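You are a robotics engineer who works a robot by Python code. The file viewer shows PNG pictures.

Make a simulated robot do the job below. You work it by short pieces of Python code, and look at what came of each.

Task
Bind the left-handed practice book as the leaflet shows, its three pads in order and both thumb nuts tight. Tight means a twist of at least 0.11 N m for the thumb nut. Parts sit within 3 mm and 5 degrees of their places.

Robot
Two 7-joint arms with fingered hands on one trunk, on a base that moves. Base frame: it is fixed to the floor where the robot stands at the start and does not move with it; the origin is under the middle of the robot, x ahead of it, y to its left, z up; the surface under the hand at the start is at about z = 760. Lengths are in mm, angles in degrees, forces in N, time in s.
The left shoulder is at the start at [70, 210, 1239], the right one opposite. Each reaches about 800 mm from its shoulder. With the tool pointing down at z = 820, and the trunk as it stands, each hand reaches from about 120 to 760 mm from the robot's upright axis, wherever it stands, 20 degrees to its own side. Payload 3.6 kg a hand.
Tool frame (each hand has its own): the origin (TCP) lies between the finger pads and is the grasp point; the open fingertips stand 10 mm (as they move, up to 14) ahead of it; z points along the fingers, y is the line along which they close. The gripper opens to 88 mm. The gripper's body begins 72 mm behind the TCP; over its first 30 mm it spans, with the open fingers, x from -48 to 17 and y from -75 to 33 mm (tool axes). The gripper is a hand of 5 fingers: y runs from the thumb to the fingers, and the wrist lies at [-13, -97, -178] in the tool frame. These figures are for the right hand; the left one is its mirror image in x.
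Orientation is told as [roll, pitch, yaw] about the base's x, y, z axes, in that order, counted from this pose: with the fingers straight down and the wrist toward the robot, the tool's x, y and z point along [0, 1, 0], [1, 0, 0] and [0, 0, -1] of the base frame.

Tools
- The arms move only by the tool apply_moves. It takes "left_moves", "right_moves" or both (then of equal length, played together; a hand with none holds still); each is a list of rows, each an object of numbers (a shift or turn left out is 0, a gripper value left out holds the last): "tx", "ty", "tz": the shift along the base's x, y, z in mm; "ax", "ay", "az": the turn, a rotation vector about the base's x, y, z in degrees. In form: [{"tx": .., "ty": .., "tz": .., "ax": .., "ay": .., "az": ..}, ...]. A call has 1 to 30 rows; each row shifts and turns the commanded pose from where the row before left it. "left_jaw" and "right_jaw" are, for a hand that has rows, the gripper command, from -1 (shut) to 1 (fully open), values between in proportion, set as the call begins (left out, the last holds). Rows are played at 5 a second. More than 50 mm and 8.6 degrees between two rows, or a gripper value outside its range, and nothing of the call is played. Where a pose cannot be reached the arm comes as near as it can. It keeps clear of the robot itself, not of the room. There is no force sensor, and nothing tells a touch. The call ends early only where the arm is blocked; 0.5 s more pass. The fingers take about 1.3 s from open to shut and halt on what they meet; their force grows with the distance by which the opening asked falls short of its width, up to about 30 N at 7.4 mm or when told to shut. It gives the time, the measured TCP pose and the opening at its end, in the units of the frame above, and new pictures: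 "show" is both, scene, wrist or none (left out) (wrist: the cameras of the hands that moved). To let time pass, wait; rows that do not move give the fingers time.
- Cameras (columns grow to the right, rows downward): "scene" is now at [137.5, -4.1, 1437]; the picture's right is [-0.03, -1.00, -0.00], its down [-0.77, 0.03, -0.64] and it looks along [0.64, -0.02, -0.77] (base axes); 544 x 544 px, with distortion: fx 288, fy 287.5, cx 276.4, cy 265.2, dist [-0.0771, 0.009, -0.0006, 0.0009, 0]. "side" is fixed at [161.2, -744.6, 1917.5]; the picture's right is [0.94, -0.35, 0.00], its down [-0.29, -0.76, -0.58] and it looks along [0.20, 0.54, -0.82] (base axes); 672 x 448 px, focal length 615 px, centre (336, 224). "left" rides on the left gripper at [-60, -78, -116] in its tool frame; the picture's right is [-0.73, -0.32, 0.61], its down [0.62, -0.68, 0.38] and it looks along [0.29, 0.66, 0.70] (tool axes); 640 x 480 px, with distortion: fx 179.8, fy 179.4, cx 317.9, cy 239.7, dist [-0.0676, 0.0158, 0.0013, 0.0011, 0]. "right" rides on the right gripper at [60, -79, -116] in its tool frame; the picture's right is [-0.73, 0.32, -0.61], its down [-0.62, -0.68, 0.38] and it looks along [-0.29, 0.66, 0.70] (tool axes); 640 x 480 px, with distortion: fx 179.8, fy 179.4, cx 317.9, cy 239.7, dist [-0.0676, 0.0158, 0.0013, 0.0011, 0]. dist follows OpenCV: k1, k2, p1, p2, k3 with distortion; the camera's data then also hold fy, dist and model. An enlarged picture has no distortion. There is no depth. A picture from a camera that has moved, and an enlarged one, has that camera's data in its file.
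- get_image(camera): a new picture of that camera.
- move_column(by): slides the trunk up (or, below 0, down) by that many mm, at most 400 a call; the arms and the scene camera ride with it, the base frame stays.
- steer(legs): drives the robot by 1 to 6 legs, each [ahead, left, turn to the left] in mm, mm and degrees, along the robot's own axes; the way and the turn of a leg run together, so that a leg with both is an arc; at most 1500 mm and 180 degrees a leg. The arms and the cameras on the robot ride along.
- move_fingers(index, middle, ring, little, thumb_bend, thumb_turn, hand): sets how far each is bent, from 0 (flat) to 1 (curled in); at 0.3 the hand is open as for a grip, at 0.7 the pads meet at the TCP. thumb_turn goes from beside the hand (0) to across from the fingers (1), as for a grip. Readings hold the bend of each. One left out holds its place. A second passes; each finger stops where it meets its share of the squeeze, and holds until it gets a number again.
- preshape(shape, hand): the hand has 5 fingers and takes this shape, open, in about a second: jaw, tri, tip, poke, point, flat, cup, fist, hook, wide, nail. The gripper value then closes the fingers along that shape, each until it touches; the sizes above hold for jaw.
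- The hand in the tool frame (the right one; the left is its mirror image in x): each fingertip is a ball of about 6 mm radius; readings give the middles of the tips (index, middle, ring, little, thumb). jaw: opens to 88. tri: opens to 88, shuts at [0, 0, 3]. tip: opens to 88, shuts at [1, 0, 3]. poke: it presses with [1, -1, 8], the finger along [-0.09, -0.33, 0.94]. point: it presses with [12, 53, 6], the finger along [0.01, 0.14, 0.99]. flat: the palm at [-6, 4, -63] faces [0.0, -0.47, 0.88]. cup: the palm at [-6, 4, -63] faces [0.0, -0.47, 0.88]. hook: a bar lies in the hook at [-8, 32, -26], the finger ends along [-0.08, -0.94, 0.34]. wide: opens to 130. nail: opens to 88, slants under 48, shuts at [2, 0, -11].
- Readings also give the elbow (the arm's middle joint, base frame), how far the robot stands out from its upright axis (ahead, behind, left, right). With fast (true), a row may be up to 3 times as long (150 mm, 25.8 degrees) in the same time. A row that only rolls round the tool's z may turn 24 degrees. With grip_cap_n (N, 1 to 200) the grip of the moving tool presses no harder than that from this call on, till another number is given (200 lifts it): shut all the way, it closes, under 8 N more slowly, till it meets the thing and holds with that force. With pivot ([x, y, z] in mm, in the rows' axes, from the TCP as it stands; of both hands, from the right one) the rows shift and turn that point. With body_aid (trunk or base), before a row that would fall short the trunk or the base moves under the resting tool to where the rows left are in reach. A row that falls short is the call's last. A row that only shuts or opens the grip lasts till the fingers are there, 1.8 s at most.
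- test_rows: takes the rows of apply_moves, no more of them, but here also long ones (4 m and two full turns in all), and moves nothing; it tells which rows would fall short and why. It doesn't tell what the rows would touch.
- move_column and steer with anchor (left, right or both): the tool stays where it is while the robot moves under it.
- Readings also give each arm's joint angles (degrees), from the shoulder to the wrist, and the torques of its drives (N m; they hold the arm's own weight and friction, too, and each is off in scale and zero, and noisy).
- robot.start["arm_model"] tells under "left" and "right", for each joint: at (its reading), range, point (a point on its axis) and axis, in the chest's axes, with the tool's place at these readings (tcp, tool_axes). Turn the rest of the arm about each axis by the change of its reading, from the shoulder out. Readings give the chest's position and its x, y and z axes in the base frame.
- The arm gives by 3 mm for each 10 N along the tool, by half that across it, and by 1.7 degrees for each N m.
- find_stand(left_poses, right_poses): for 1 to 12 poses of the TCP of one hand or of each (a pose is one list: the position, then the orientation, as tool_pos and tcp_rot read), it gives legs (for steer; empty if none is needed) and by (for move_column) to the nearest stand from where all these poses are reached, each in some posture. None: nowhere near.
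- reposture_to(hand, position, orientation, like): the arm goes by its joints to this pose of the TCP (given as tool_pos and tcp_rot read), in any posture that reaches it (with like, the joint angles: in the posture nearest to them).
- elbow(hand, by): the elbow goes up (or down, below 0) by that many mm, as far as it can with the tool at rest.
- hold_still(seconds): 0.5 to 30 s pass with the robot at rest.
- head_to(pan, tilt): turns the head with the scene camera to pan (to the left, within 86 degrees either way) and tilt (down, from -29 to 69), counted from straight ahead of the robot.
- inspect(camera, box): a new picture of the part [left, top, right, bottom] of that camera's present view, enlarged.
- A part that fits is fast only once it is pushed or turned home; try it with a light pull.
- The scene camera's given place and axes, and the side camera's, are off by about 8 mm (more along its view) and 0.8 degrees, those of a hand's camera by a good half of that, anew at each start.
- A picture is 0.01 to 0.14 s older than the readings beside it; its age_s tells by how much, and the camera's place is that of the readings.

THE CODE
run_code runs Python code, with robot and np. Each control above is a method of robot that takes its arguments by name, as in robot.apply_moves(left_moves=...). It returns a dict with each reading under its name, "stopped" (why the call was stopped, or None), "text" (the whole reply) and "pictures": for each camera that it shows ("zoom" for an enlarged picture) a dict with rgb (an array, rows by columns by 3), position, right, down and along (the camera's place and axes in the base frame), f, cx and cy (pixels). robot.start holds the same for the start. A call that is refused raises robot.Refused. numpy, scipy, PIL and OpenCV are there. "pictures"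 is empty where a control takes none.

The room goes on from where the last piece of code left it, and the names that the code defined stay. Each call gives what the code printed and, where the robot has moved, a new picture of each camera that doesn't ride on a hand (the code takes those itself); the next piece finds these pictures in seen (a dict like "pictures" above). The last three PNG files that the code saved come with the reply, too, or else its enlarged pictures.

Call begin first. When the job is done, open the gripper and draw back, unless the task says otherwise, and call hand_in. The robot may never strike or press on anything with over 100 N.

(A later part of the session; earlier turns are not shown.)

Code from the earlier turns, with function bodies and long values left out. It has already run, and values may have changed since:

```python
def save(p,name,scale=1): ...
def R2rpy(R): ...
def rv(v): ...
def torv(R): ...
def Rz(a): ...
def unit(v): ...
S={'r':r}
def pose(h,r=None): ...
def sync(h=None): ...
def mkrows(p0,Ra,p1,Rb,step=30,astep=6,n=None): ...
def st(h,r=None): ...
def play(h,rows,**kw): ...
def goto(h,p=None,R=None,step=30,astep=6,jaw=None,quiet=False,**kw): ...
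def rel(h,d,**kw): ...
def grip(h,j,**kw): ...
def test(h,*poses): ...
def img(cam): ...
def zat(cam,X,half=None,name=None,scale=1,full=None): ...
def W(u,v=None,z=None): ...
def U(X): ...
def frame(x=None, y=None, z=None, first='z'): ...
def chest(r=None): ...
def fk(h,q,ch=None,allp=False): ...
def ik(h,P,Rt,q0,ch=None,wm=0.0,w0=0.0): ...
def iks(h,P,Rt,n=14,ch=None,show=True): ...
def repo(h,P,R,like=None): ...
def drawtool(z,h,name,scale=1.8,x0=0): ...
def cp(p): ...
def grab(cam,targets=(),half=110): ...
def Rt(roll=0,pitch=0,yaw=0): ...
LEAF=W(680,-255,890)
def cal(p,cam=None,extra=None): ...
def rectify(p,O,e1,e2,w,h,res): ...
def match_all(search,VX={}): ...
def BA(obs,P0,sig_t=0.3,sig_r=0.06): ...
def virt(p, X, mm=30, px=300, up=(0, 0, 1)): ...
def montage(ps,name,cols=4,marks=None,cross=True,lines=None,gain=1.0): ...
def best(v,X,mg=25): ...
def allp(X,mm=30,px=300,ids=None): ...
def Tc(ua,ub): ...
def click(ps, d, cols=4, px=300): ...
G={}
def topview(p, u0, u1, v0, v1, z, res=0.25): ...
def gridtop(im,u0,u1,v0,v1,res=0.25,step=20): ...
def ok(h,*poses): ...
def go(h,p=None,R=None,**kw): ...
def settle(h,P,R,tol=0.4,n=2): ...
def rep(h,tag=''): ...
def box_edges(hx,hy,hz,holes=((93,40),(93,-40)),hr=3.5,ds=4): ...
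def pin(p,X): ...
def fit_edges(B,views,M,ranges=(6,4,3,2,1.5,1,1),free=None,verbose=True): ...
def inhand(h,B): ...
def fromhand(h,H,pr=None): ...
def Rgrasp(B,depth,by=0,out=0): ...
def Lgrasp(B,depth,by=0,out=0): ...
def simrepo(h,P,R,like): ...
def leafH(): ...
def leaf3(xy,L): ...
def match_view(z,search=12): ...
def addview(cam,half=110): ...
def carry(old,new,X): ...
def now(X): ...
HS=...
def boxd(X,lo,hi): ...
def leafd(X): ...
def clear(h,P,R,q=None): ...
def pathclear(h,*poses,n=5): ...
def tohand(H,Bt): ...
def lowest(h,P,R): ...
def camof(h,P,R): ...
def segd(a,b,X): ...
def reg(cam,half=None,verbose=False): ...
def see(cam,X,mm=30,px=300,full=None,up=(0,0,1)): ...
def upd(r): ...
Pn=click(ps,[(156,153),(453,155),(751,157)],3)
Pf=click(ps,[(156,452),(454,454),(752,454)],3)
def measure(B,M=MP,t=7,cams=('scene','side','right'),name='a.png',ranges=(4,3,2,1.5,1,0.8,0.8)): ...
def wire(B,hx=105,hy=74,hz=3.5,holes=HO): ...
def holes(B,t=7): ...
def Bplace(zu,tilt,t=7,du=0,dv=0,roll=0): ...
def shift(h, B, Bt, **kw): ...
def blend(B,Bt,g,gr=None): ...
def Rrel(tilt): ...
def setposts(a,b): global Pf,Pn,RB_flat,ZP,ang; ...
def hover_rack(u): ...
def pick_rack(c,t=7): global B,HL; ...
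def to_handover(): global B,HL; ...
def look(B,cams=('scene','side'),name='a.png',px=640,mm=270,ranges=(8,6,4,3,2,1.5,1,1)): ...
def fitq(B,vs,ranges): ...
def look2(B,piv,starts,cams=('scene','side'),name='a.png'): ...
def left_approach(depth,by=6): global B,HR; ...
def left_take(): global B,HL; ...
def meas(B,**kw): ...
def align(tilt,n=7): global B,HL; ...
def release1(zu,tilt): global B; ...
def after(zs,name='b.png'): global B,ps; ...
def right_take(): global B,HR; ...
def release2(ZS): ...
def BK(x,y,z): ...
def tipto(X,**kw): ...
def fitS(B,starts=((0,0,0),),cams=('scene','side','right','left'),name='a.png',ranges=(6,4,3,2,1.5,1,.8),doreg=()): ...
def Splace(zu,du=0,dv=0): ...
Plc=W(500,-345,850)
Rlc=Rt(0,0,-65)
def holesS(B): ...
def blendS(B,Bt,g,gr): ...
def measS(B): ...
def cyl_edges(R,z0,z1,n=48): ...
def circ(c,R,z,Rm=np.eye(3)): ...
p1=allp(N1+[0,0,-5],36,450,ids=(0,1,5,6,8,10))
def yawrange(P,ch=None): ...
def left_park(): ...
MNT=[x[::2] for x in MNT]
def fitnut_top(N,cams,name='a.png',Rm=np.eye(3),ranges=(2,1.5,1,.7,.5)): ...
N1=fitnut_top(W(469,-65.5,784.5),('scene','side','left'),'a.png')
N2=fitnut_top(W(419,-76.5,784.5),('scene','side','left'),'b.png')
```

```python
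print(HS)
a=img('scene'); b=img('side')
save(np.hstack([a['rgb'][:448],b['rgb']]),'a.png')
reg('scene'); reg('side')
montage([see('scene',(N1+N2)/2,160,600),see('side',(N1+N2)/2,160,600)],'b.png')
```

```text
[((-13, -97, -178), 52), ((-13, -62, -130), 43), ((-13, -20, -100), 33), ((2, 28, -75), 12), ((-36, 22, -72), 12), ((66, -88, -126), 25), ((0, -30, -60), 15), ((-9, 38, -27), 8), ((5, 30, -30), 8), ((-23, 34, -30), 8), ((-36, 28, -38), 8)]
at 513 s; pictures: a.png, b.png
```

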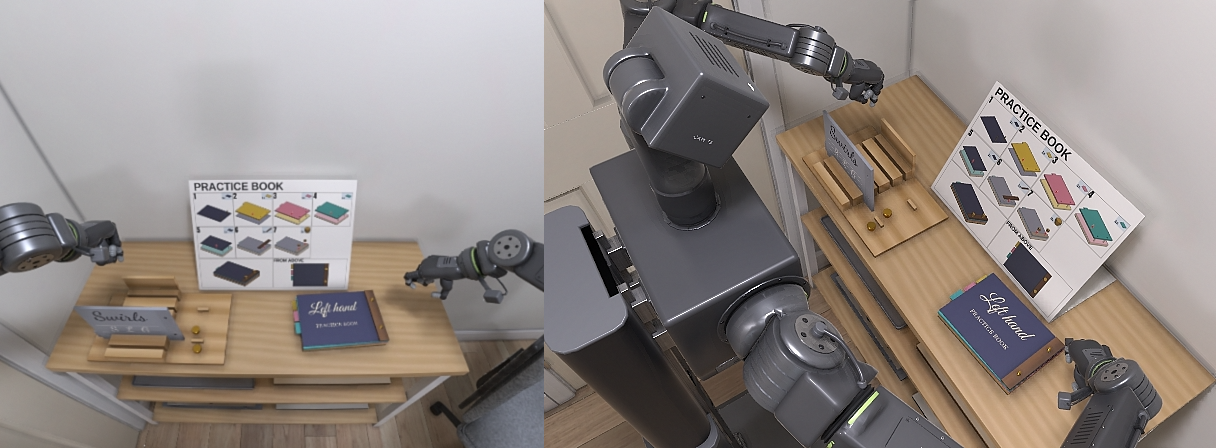

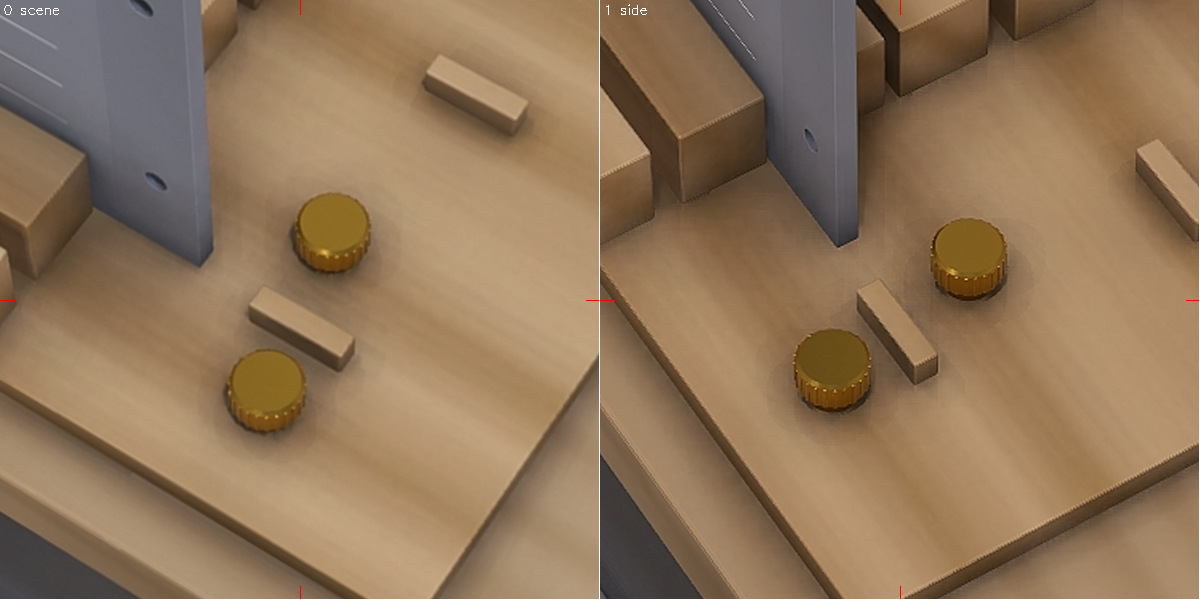

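```python
montage([see('scene',LEAF+[0,0,-20],480,1000)],'a.png')
go('right',W(480,-560,930),Rt(0,0,55),quiet=True)
r=upd(robot.preshape(shape='tri',hand='right')); print(r['right_fingertips'],r['right_bend'])
for j in (-0.2,-0.35,-0.55,-0.62,-0.72): grip('right',j)
grip('right',-0.25)
print(pathclear('right',(W(470,-300,930),Rt(0,0,55)),(np.r_[N1[:2],860],Rt(0,0,55)),(np.r_[N1[:2],784],Rt(0,0,55))))
```

```text
[[7.6, 48.9, 1.9], [-7.3, 46.9, 4.6], [-21.1, -7.0, -46.7], [-30.3, -6.8, -52.4], [0.9, -49.9, 1.4]] [0.31, 0.34, 0.95, 0.96, 0.36, 0.99]
right width 32.5 bend [0.57, 0.57, 0.95, 0.97, 0.56, 1.0] tips [[6.1, 20.4, 2.9], [-7.2, 21.1, 2.4], [-21.1, -7.0, -46.7], [-31.3, -6.6, -52.2], [1.0, -18.2, 2.2]]
right width 25.9 bend [0.57, 0.57, 0.95, 0.96, 0.59, 1.0] tips [[6.7, 19.7, 3.0], [-7.0, 19.7, 3.3], [-21.2, -5.6, -46.0], [-31.3, -6.6, -52.2], [-0.1, -17.9, 1.7]]
right width 20.2 bend [0.61, 0.62, 0.95, 0.97, 0.6, 1.0] tips [[7.3, 16.0, 3.1], [-7.4, 14.5, 3.4], [-21.2, -5.6, -46.0], [-29.8, -7.3, -51.5], [-0.1, -15.3, 2.8]]
right width 17.9 bend [0.62, 0.62, 0.95, 0.96, 0.62, 1.0] tips [[7.4, 14.9, 2.9], [-7.4, 14.5, 3.4], [-21.2, -5.6, -46.0], [-29.8, -7.3, -51.5], [-0.1, -15.3, 2.8]]
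right width 11.7 bend [0.68, 0.69, 0.96, 0.97, 0.65, 1.0] tips [[6.9, 9.8, 3.3], [-6.9, 8.7, 2.2], [-21.0, -6.1, -48.3], [-31.2, -7.4, -52.9], [0.0, -6.3, 1.1]]
right width 32.7 bend [0.55, 0.55, 0.95, 0.96, 0.56, 1.0] tips [[7.0, 21.8, 2.6], [-6.9, 22.0, 3.1], [-21.6, -5.6, -46.6], [-30.4, -7.6, -53.0], [0.5, -22.9, 1.8]]
right clear {'table': (43, 7), 'rack': (-11, 3), 'tray': (19, 7)} q [ 49.  -7. -87.  59.  38. -41.  21.]
-11
at 522 s; pictures: scene, side, a.png
```

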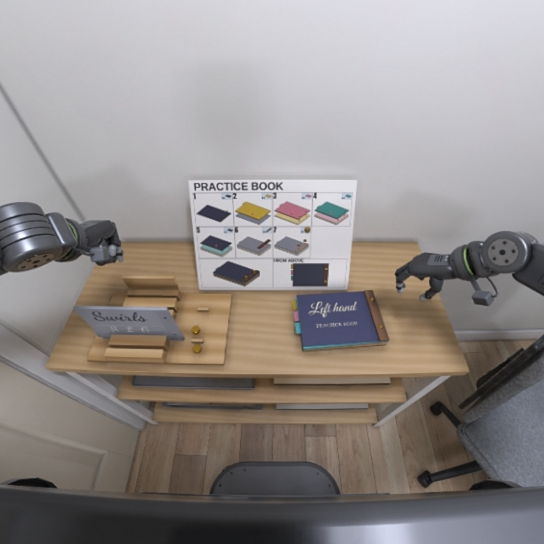

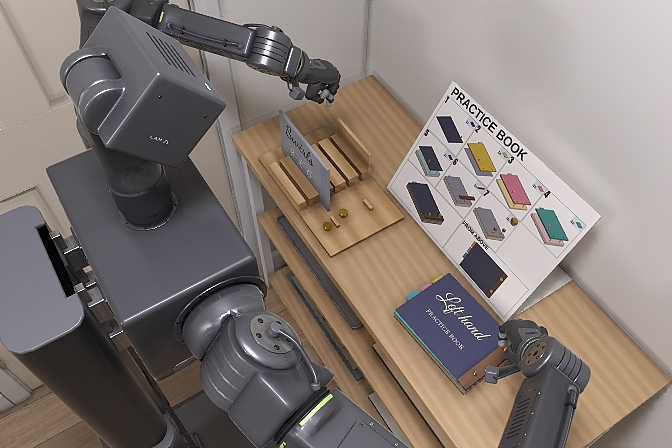

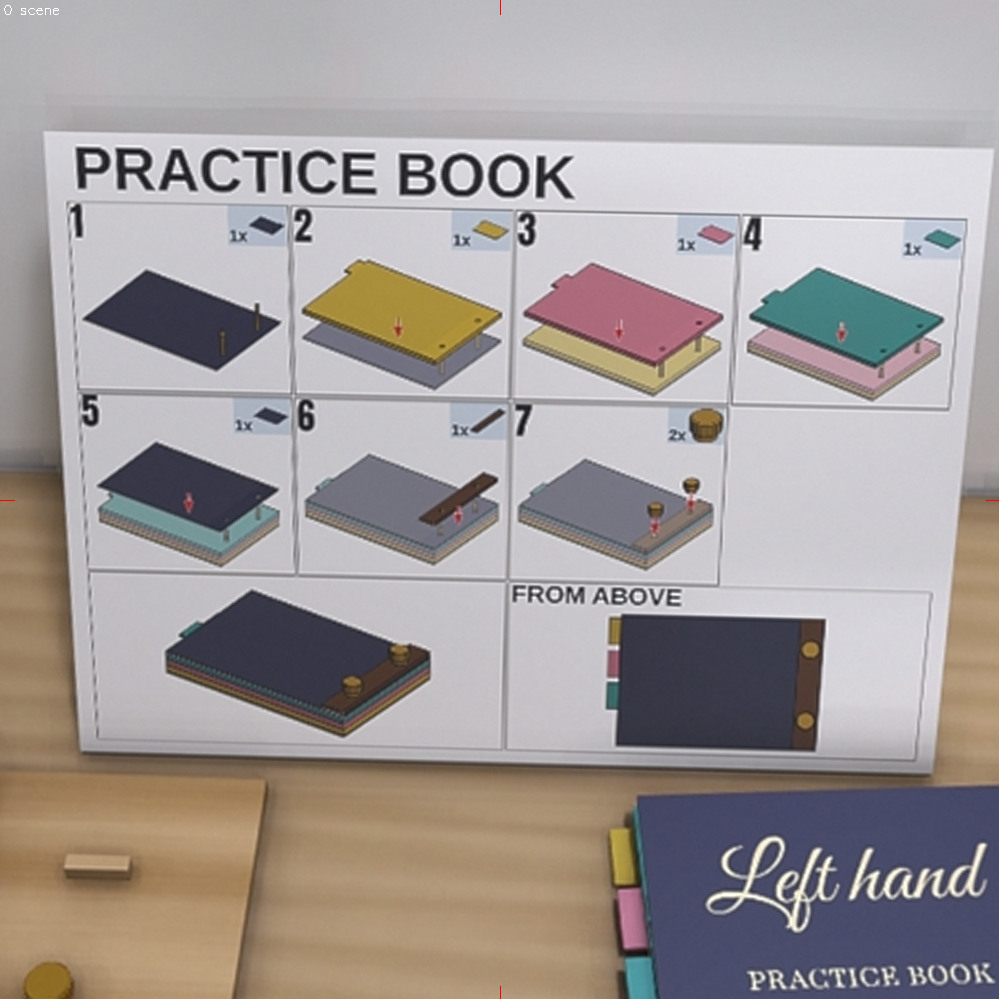

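```python
Rn=Rt(0,0,57)
go('right',W(470,-300,940),Rn,step=45,quiet=True)
go('right',W(468,-120,860),Rn,step=40,quiet=True)
go('right',np.r_[N1[:2],825],Rn,step=20,quiet=True); rep('right')
for c in ['right','scene','side']: reg(c,verbose=True)
n1=fitnut_top(N1,['right','scene'],'a.png'); print(U(n1),U(N1))
montage([see('right',N1+[0,0,15],160,600),see('scene',N1+[0,0,40],200,600),see('side',N1+[0,0,40],200,600)],'b.png')
```

```text
meas [467.38 -66.95 826.  ] cmd [468.1  -66.43 825.  ] d [-0.71 -0.51  1.  ] rot [ 0.   0.  -0.2] q [54.2, -3.1, -87.8, 69.2, 40.4, -46.5, 24.2] 527.1
right no reg 2
scene 71 [-0.02 -0.   -0.01  0.05 -0.15  0.18]
side 64 [-0.    0.   -0.    0.    0.01  0.  ]
fit n 137 inl 0.91 med 0.12 centre [465.61 -68.13 790.91] bx [ 0.98 -0.2   0.  ] by [0.2  0.98 0.  ]
[465.61 -68.13 790.91] [468.1  -66.43 786.  ]
at 527 s; pictures: scene, side, a.png, b.png
```

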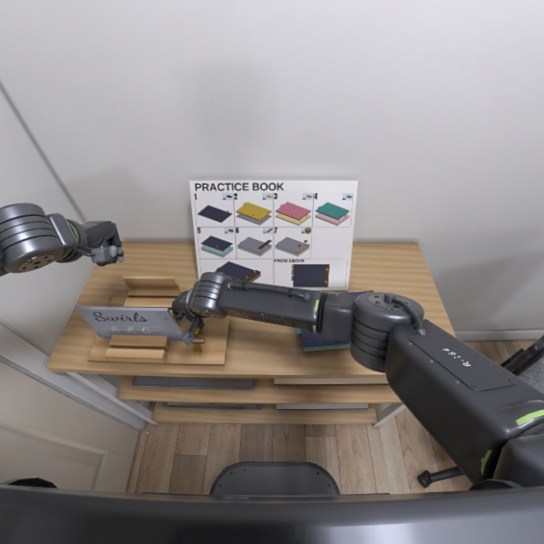

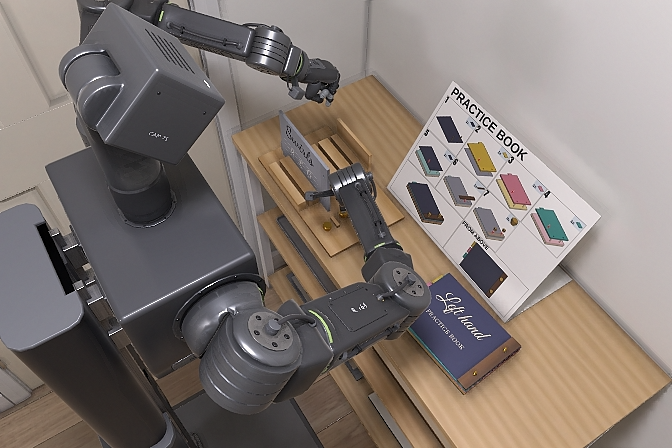

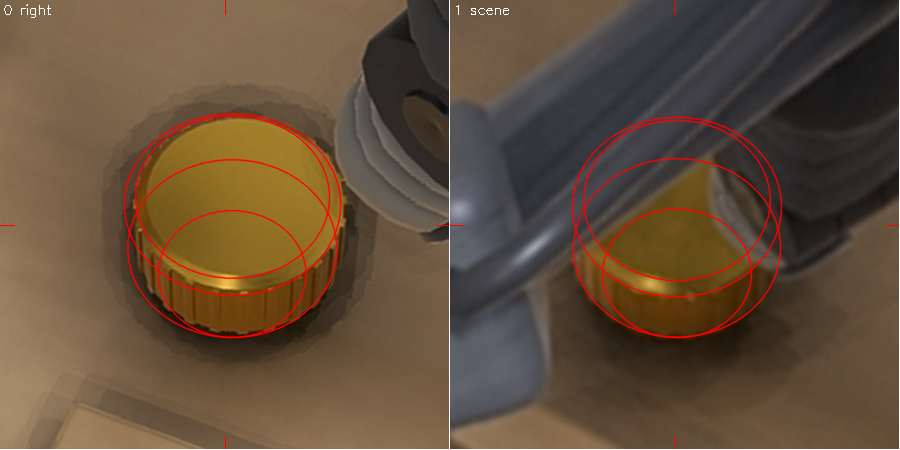

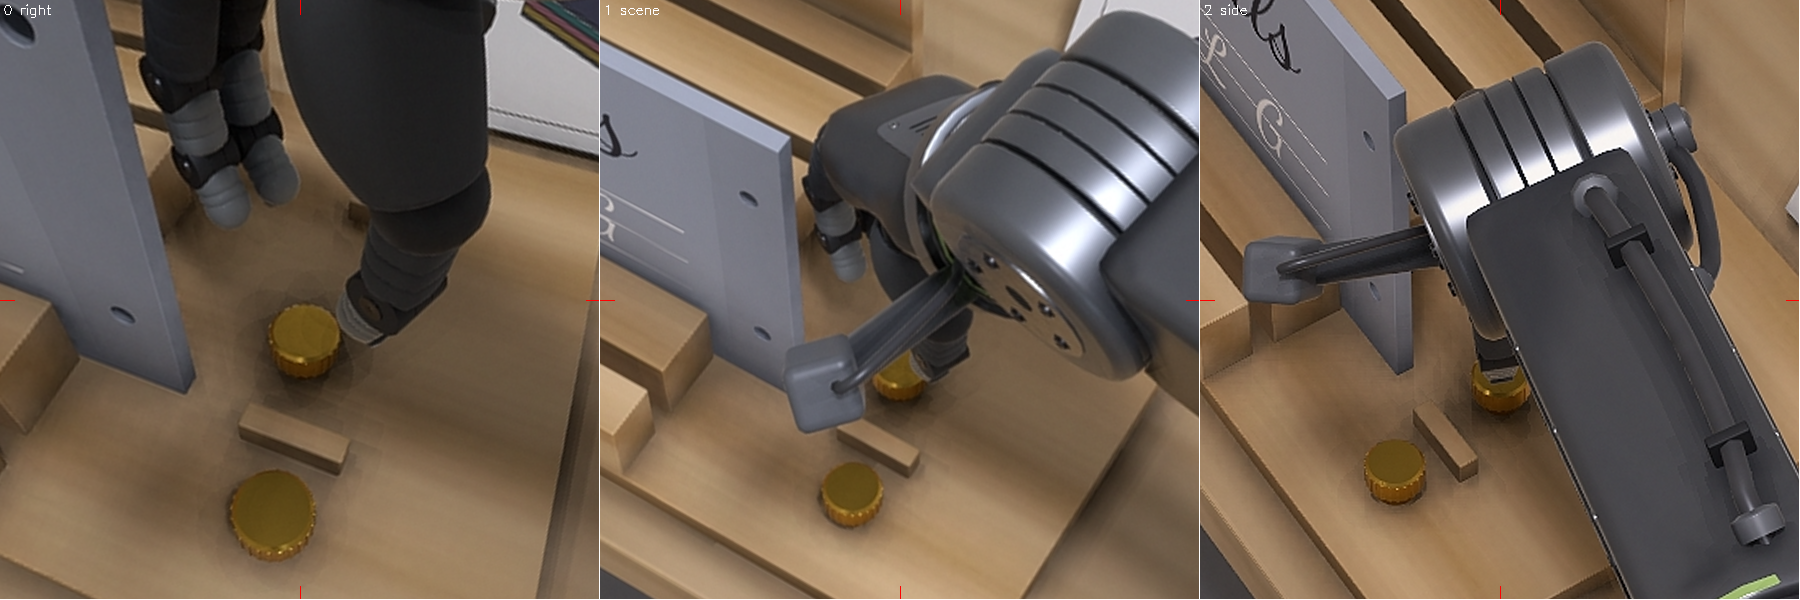

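```python
def fitnut(N,cams,name='a.png',Rm=np.eye(3),ranges=(2.5,2,1.5,1,.7,.5),free=2):
    vs=[see(c,N-Rm[:,2]*5,44,450) for c in cams]
    M=[np.vstack([a,b]) for a,b in zip(MNT,[x[1::2] for x in cyl_edges(10.1,-9,-9)])]; M[2][48:]=M[3][48:]
    b=fit_edges((N,Rm),vs,M,ranges=ranges,free=np.eye(6)[:free])
    if name: montage(vs,name,lines=[circ(b[0],9,0,Rm),circ(b[0],10.1,-1.2,Rm),circ(b[0],10.1,-9,Rm),circ(b[0],7.3,-14,Rm)])
    return b[0]
n1=fitnut(N1,['right'],None); print(U(n1-N1), (n1-pose('right')[0])@pose('right')[1])
go('right',np.r_[N1[:2],797],Rn,step=14,quiet=True); rep('right')
n1=fitnut(N1,['right'],'a.png'); print(U(n1-N1), (n1-pose('right')[0])@pose('right')[1])
print(S['r']['right_fingertips'])
montage([see('right',N1+[0,0,5],100,700),see('scene',N1+[0,0,40],200,700)],'b.png')
```

```text
fit n 69 inl 0.97 med 0.04 centre [468.9  -67.63 786.  ] bx [ 0.98 -0.2   0.  ] by [0.2  0.98 0.  ]
[ 0.8 -1.2  0. ] [-1.64  0.26 40.  ]
 meas [466.33 -66.63 797.2 ] cmd [468.1  -66.43 797.  ] d [-1.77 -0.19  0.2 ] rot [ 0.   0.  -0.2] q [51.7, -4.7, -88.5, 63.5, 39.7, -42.3, 22.2] 528.1
fit n 69 inl 0.99 med 0.10 centre [467.81 -68.24 786.  ] bx [ 0.98 -0.2   0.  ] by [0.2  0.98 0.  ]
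[-0.29 -1.8   0.  ] [-2.12 -0.53 11.2 ]
[[6.9, 22.4, 2.9], [-6.9, 22.0, 3.1], [-21.6, -5.6, -46.6], [-30.4, -7.6, -53.0], [0.5, -22.9, 1.8]]
at 528 s; pictures: scene, side, a.png, b.png
```

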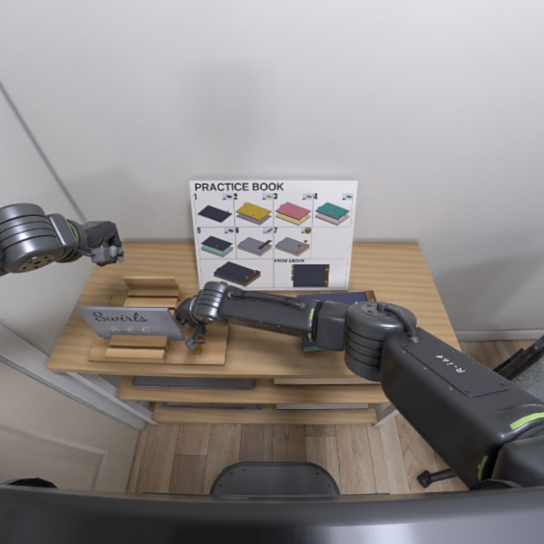

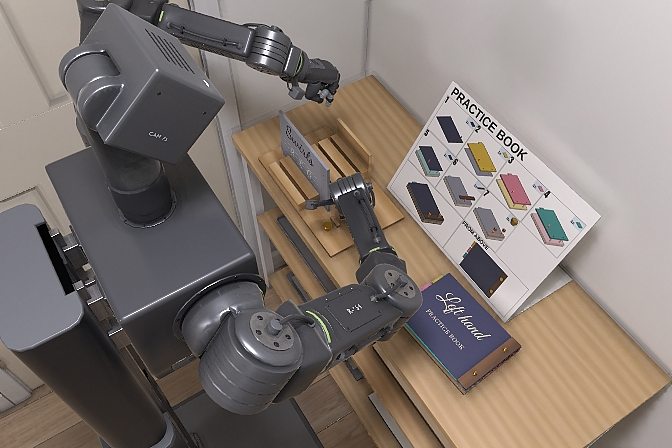

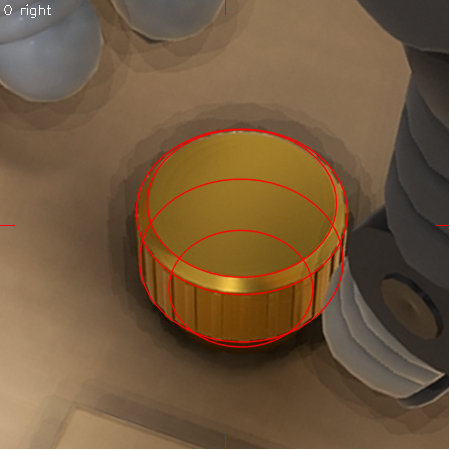

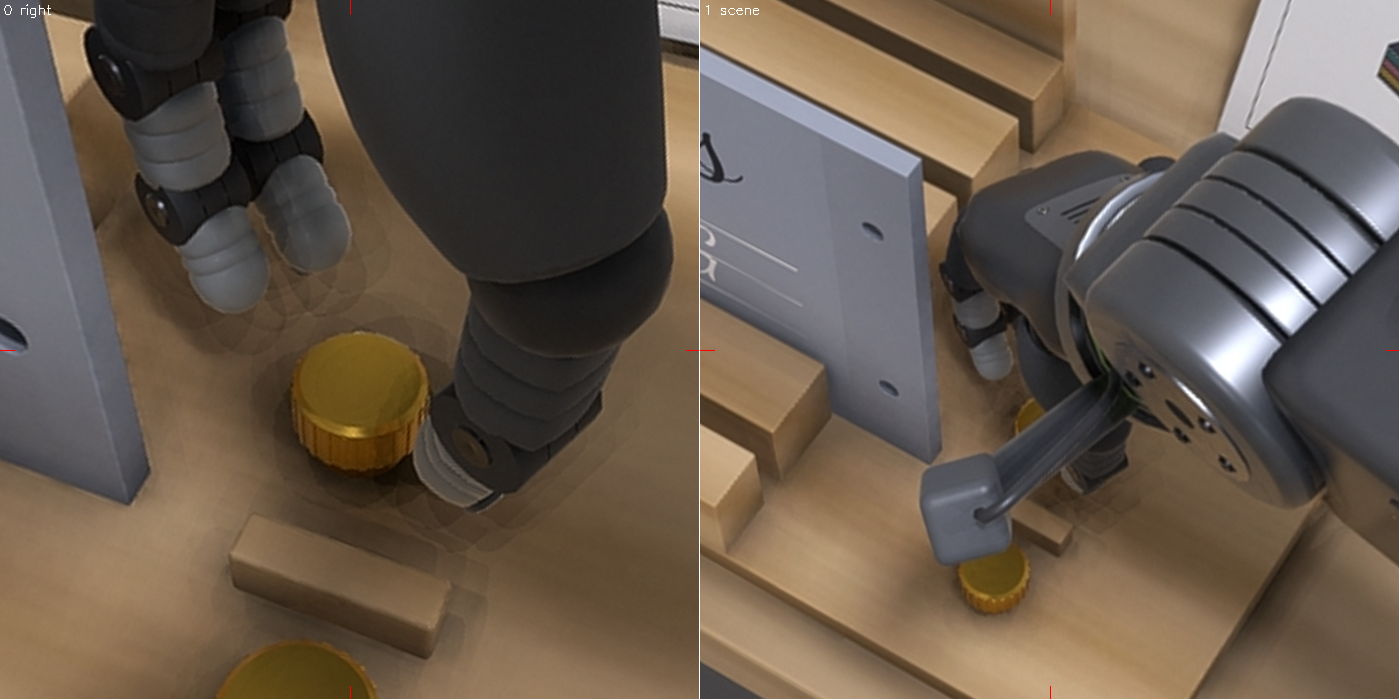

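```python
p=np.r_[N1[:2],783.6]+Rn[:,0]*-1.9
go('right',p+[0,0,8],Rn,step=6,quiet=True); go('right',p,Rn,step=4,quiet=True); rep('right')
n1=fitnut(N1,['right'],None); print(U(n1-N1), (n1-pose('right')[0])@pose('right')[1])
v0=see('right',N1,70,600)
r=grip('right',-1,grip_cap_n=12); print(r['text'].split('\n')[-3:]); rep('right')
v1=see('right',N1,70,600)
montage([v0,v1],'b.png')
n1=fitnut(N1,['right'],'a.png'); print(U(n1-N1), (n1-pose('right')[0])@pose('right')[1])
```

```text
meas [469.05 -67.8  784.2 ] cmd [469.69 -67.47 783.6 ] d [-0.64 -0.33  0.6 ] rot [ 0.   0.  -0.2] q [50.8, -5.8, -88.8, 60.0, 40.2, -40.1, 20.5] 529.5
fit n 70 inl 0.99 med 0.09 centre [468.15 -68.43 786.  ] bx [ 0.98 -0.2   0.  ] by [0.2  0.98 0.  ]
[ 0.05 -2.    0.  ] [ 0.4  -1.02 -1.8 ]
right width 14.5 bend [0.64, 0.67, 0.98, 0.98, 0.62, 1.0] tips [[7.2, 12.1, 2.9], [-8.5, 9.9, 2.9], [-21.6, -5.6, -49.2], [-30.2, -6.5, -55.3], [-0.1, -13.1, 1.5]]
['chest position: [60.5, -253.0, 1241.1]', 'chest axes: [[0.9791, 0.2035, -0.0025], [-0.2035, 0.9791, -0.0018], [0.0021, 0.0023, 1.0]]', 'head pan, tilt: [0.1, 50.0]']
 meas [469.07 -67.7  784.1 ] cmd [469.69 -67.47 783.6 ] d [-0.62 -0.23  0.5 ] rot [ 0.   0.  -0.2] q [50.7, -5.8, -88.8, 60.0, 40.2, -40.0, 20.6] 531.1
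fit n 67 inl 0.87 med 0.18 centre [468.53 -67.63 786.  ] bx [ 0.98 -0.2   0.  ] by [0.2  0.98 0.  ]
[ 0.43 -1.2   0.  ] [ 0.49 -0.24 -1.9 ]
at 531 s; pictures: scene, side, b.png, a.png
```

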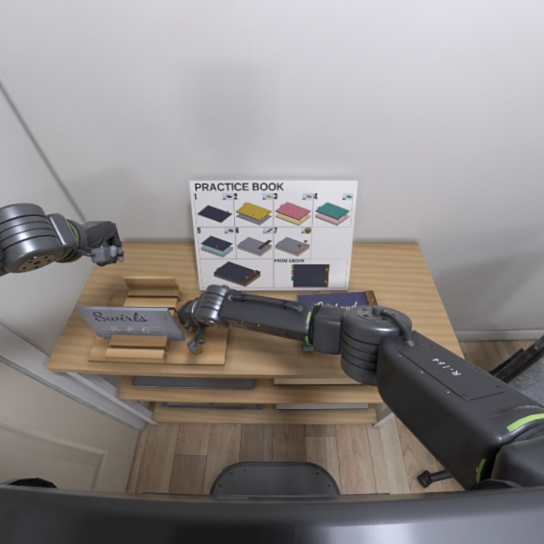

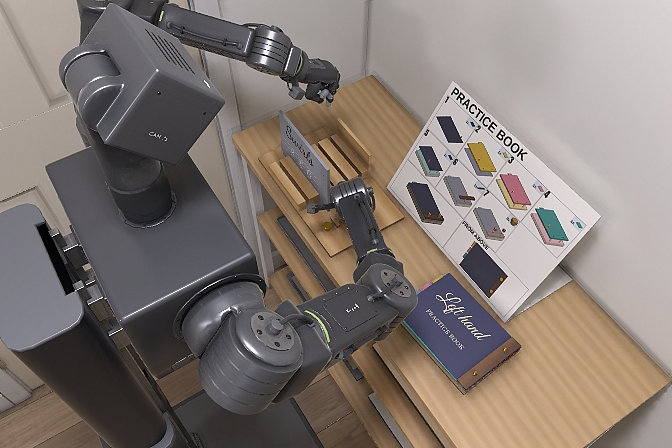

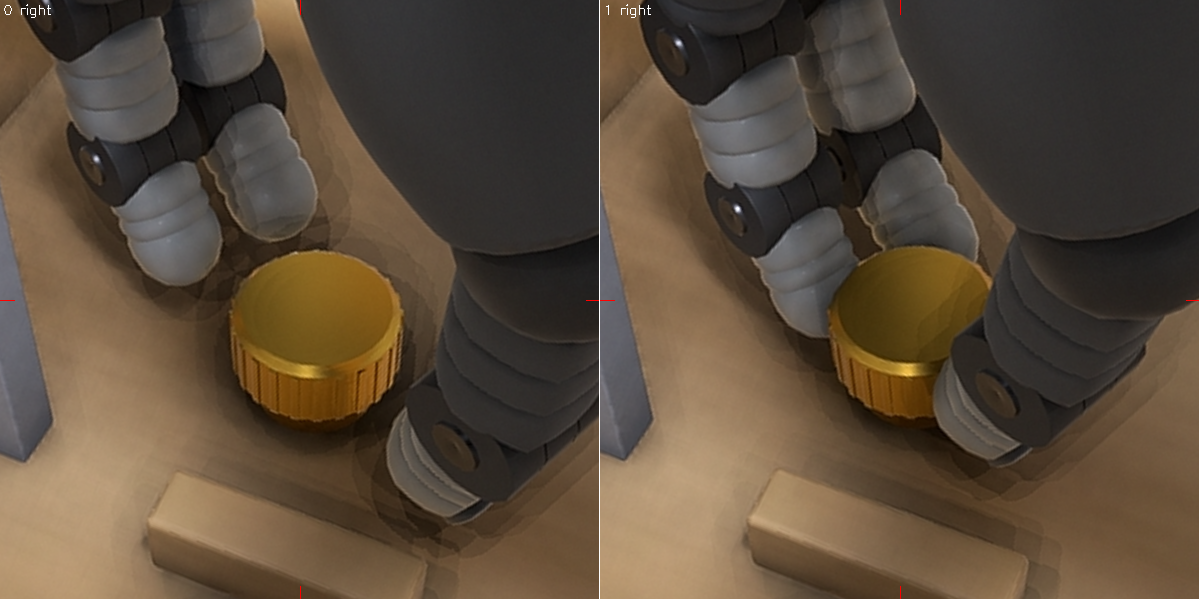

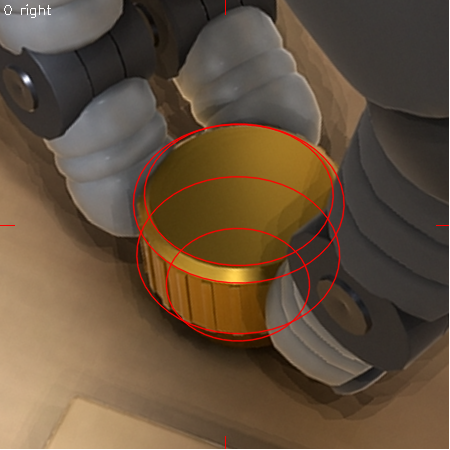

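```python
NH=np.array([0.5,-0.3,-1.9])
def nutw(h='right'):
    p,R=pose(h); return p+R@NH
vs=[]
for dz,stp in [(6,3),(24,8)]:
    rel('right',[0,0,dz],step=stp,quiet=True); print(S['r']['right_grip_width'],S['r']['right_fingertips']); vs.append(see('right',nutw()-[0,0,5],44,500))
montage(vs,'a.png')
```

```text
12.7 [[8.0, 11.4, 2.2], [-8.7, 10.0, 3.2], [-20.3, -5.5, -54.2], [-31.0, -6.3, -56.8], [-1.2, -12.8, 2.1]]
12.9 [[6.9, 12.1, 3.2], [-8.7, 10.0, 3.2], [-21.0, -4.5, -54.4], [-30.8, -3.6, -58.8], [-1.8, -14.7, 2.3]]
at 533 s; pictures: scene, side, a.png
```

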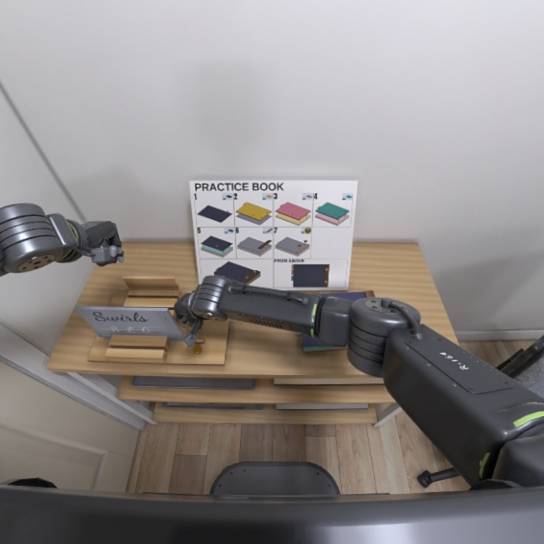

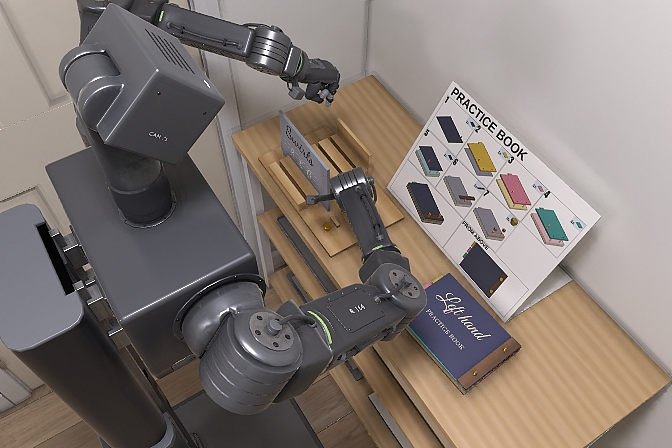

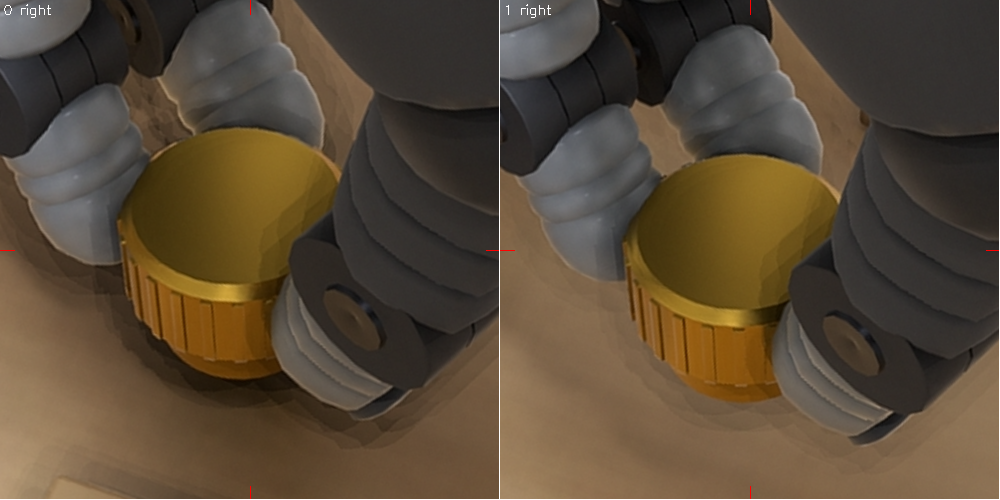

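```python
go('right',W(468,-130,850),Rn,step=25,quiet=True)
go('right',W(480,-350,860),Rt(0,0,65),step=35,quiet=True)
go('right',np.r_[Pf[:2],840],Rt(0,0,75),step=30,quiet=True); rep('right')
print(S['r']['right_grip_width'],S['r']['right_fingertips'])
go('left',W(480,-260,960),Rt(0,0,-45),step=45,astep=8,quiet=True); go('left',Plc,Rlc,step=30,quiet=True); rep('left')
for c in ['left','right','scene','side']: reg(c,verbose=True)
montage([see(c,nutw()-[0,0,20],90,480) for c in ['left','right','scene','side']],'a.png')
```

```text
 meas [ 544.77 -521.49  840.2 ] cmd [ 547.54 -520.48  840.  ] d [-2.77 -1.01  0.2 ] rot [ 0.19 -0.05 -0.2 ] q [56.0, 48.6, -75.9, 68.1, 111.4, -53.9, -73.5] 538.5
13.6 [[6.9, 12.1, 3.2], [-8.7, 10.0, 3.2], [-21.0, -4.5, -54.4], [-30.8, -3.6, -58.8], [-0.7, -13.6, 2.0]]
 meas [ 501.21 -342.27  850.1 ] cmd [ 500. -345.  850.] d [1.21 2.73 0.1 ] rot [0.09 0.04 0.3 ] q [75.2, 13.3, -110.0, 81.5, 67.4, -29.0, 16.1] 542.0
left 10 [-0.04  0.03  0.04 -0.07  0.47  0.14]
right 39 [ 0.12  0.15 -0.15 -0.91 -1.04  0.06]
scene 49 [-0.01  0.03  0.03  0.2  -0.06  0.51]
side 60 [-0.    0.    0.    0.    0.01 -0.  ]
at 542 s; pictures: scene, side, a.png
```

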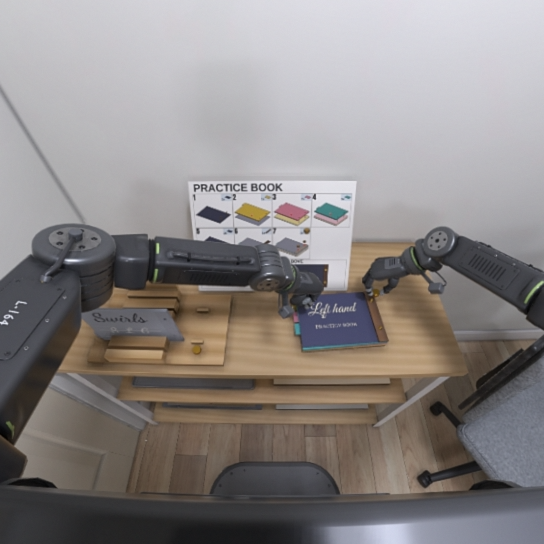

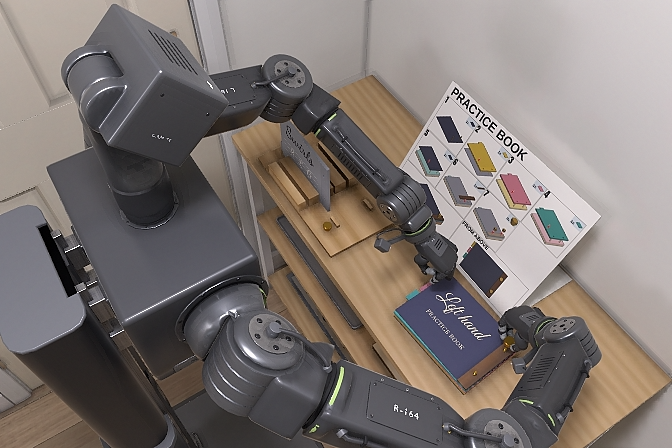

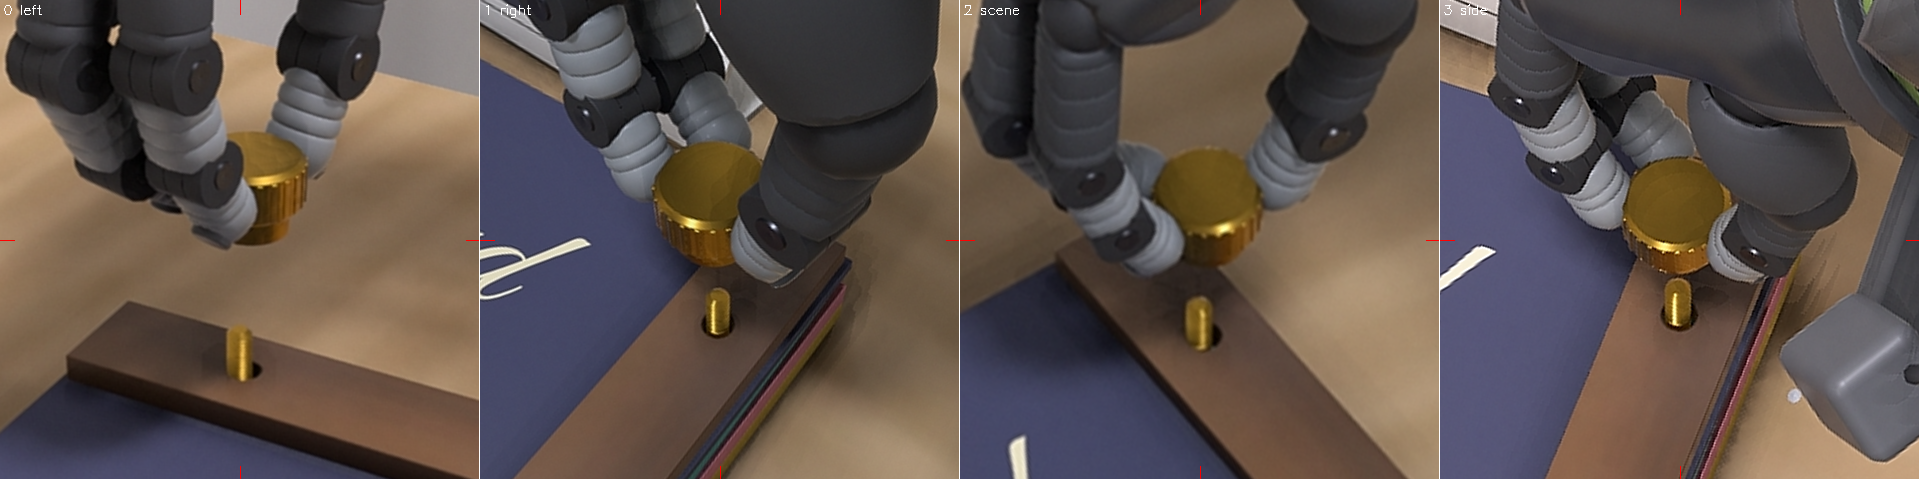

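```python
def nutmodel():
    parts=[]
    n=48
    for Rr,z,n1f,n2f in [(9,0,lambda r:np.array([0,0,1.]),lambda r:(r+[0,0,1.])/2**.5),(10.1,-1.2,lambda r:(r+[0,0,1.])/2**.5,lambda r:r),(10.1,-9,lambda r:r,lambda r:r),(7.3,-14,lambda r:r,lambda r:r)]:
        for t in np.arange(n)*2*np.pi/n:
            r=np.array([np.cos(t),np.sin(t),0]); tg=np.array([-np.sin(t),np.cos(t),0])
            parts.append((r*Rr+[0,0,z],tg,n1f(r),n2f(r)))
    return [np.array(x) for x in zip(*parts)]
MN=nutmodel()
def goldmask(v):
    im=v['rgb'].astype(float); return (im[...,0]>40)&(im[...,2]<0.42*im[...,0])&(im[...,1]>0.42*im[...,0])
def nutlines(B): return [circ(B[0],9,0,B[1]),circ(B[0],10.1,-1.2,B[1]),circ(B[0],10.1,-9,B[1]),circ(B[0],7.3,-14,B[1])]
def fitnut5(B,cams=('left','right','scene','side'),name='a.png',ranges=(1.5,1,.7,.5,.4),free=5,vs=None):
    vs=vs or [see(c,B[0]-B[1][:,2]*6,40,480) for c in cams]
    b=fit_edges(B,vs,MN,ranges=ranges,free=np.eye(6)[:free],verbose=False)
    z=U(b[1][:,2]); print('nut top',U(b[0]),'bottom',U(b[0]-14*b[1][:,2]),'axis lean (u,v) deg',np.degrees(z[:2]).round(1) if abs(z).max()>0 else z, np.degrees((b[1][:,2]@np.c_[W(1,0,0),W(0,1,0)])).round(1))
    if name: montage(vs,name,lines=nutlines(b),gain=1.3)
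    return b
vs=[see(c,nutw()-[0,0,6],40,480) for c in ['left','right','scene','side']]
montage(vs,'b.png',gain=1.3)
print(U(nutw()))
```

```text
[ 547.72 -520.95  841.8 ]
at 542 s; pictures: b.png
```

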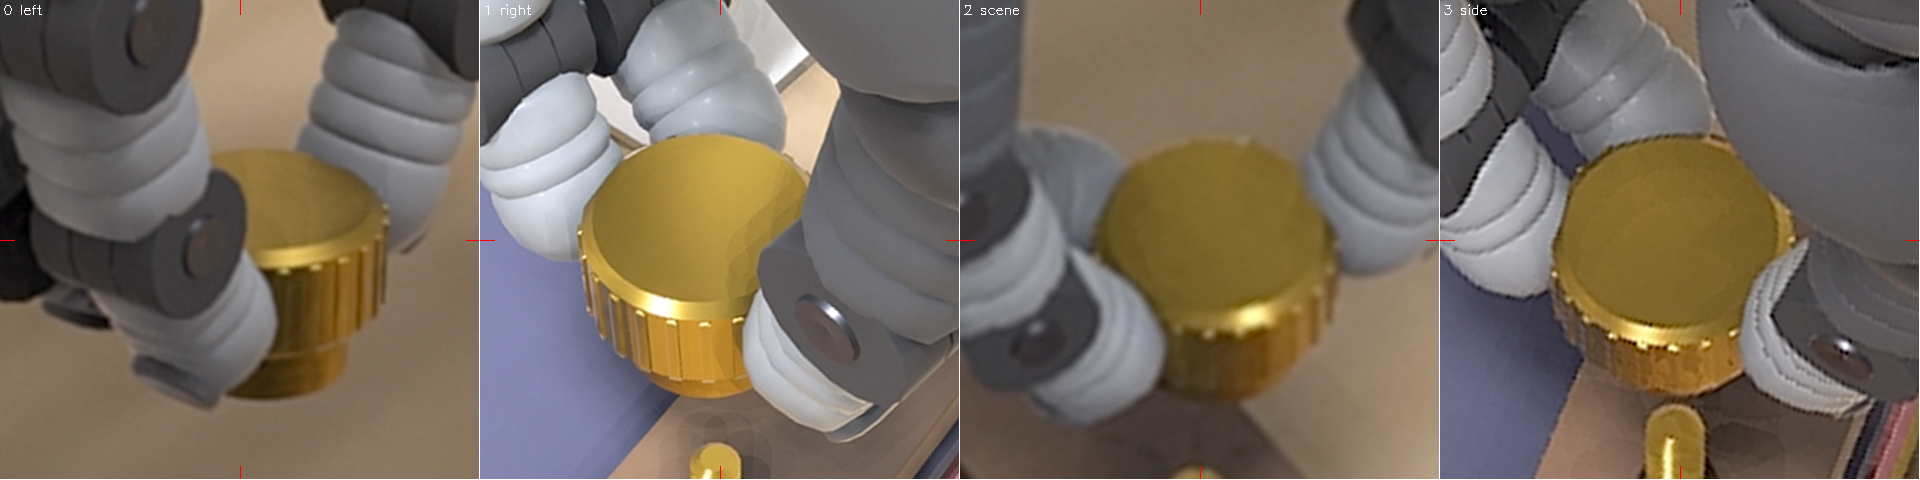

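```python
X=click(vs,[(267,200),(703,218),(1215,226),(1672,232)],4,480)
Bn=fitnut5((X,np.eye(3)),vs=vs)
print(inhand('right',Bn)); rep('right')
ps=[see(c,Pf-[0,0,3],24,480) for c in ['left','right','scene','side']]
montage(ps,'b.png',lines=[circ(Pf,2.0,0),circ(Pf,2.5,-.6),circ(Pf,2.5,-10)],gain=1.3)
```

```text
[ 545.49 -521.01  840.29] err [0.36 0.21 0.17 0.36]
nut top [ 545.51 -520.76  840.28] bottom [ 545.54 -521.1   826.29] axis lean (u,v) deg [-0.1  1.4] [-0.1  1.4]
(array([ 2.69, -0.68, -0.39]), array([[-1.  ,  0.06,  0.01],
       [ 0.06,  1.  ,  0.02],
       [-0.01,  0.03, -1.  ]]))
 meas [ 548.28 -520.78  839.9 ] cmd [ 547.54 -520.48  840.  ] d [ 0.74 -0.3  -0.1 ] rot [ 0.1  -0.03  0.2 ] q [56.8, 48.5, -77.6, 67.6, 112.6, -53.5, -74.4] 542.0
at 542 s; pictures: a.png, b.png
```

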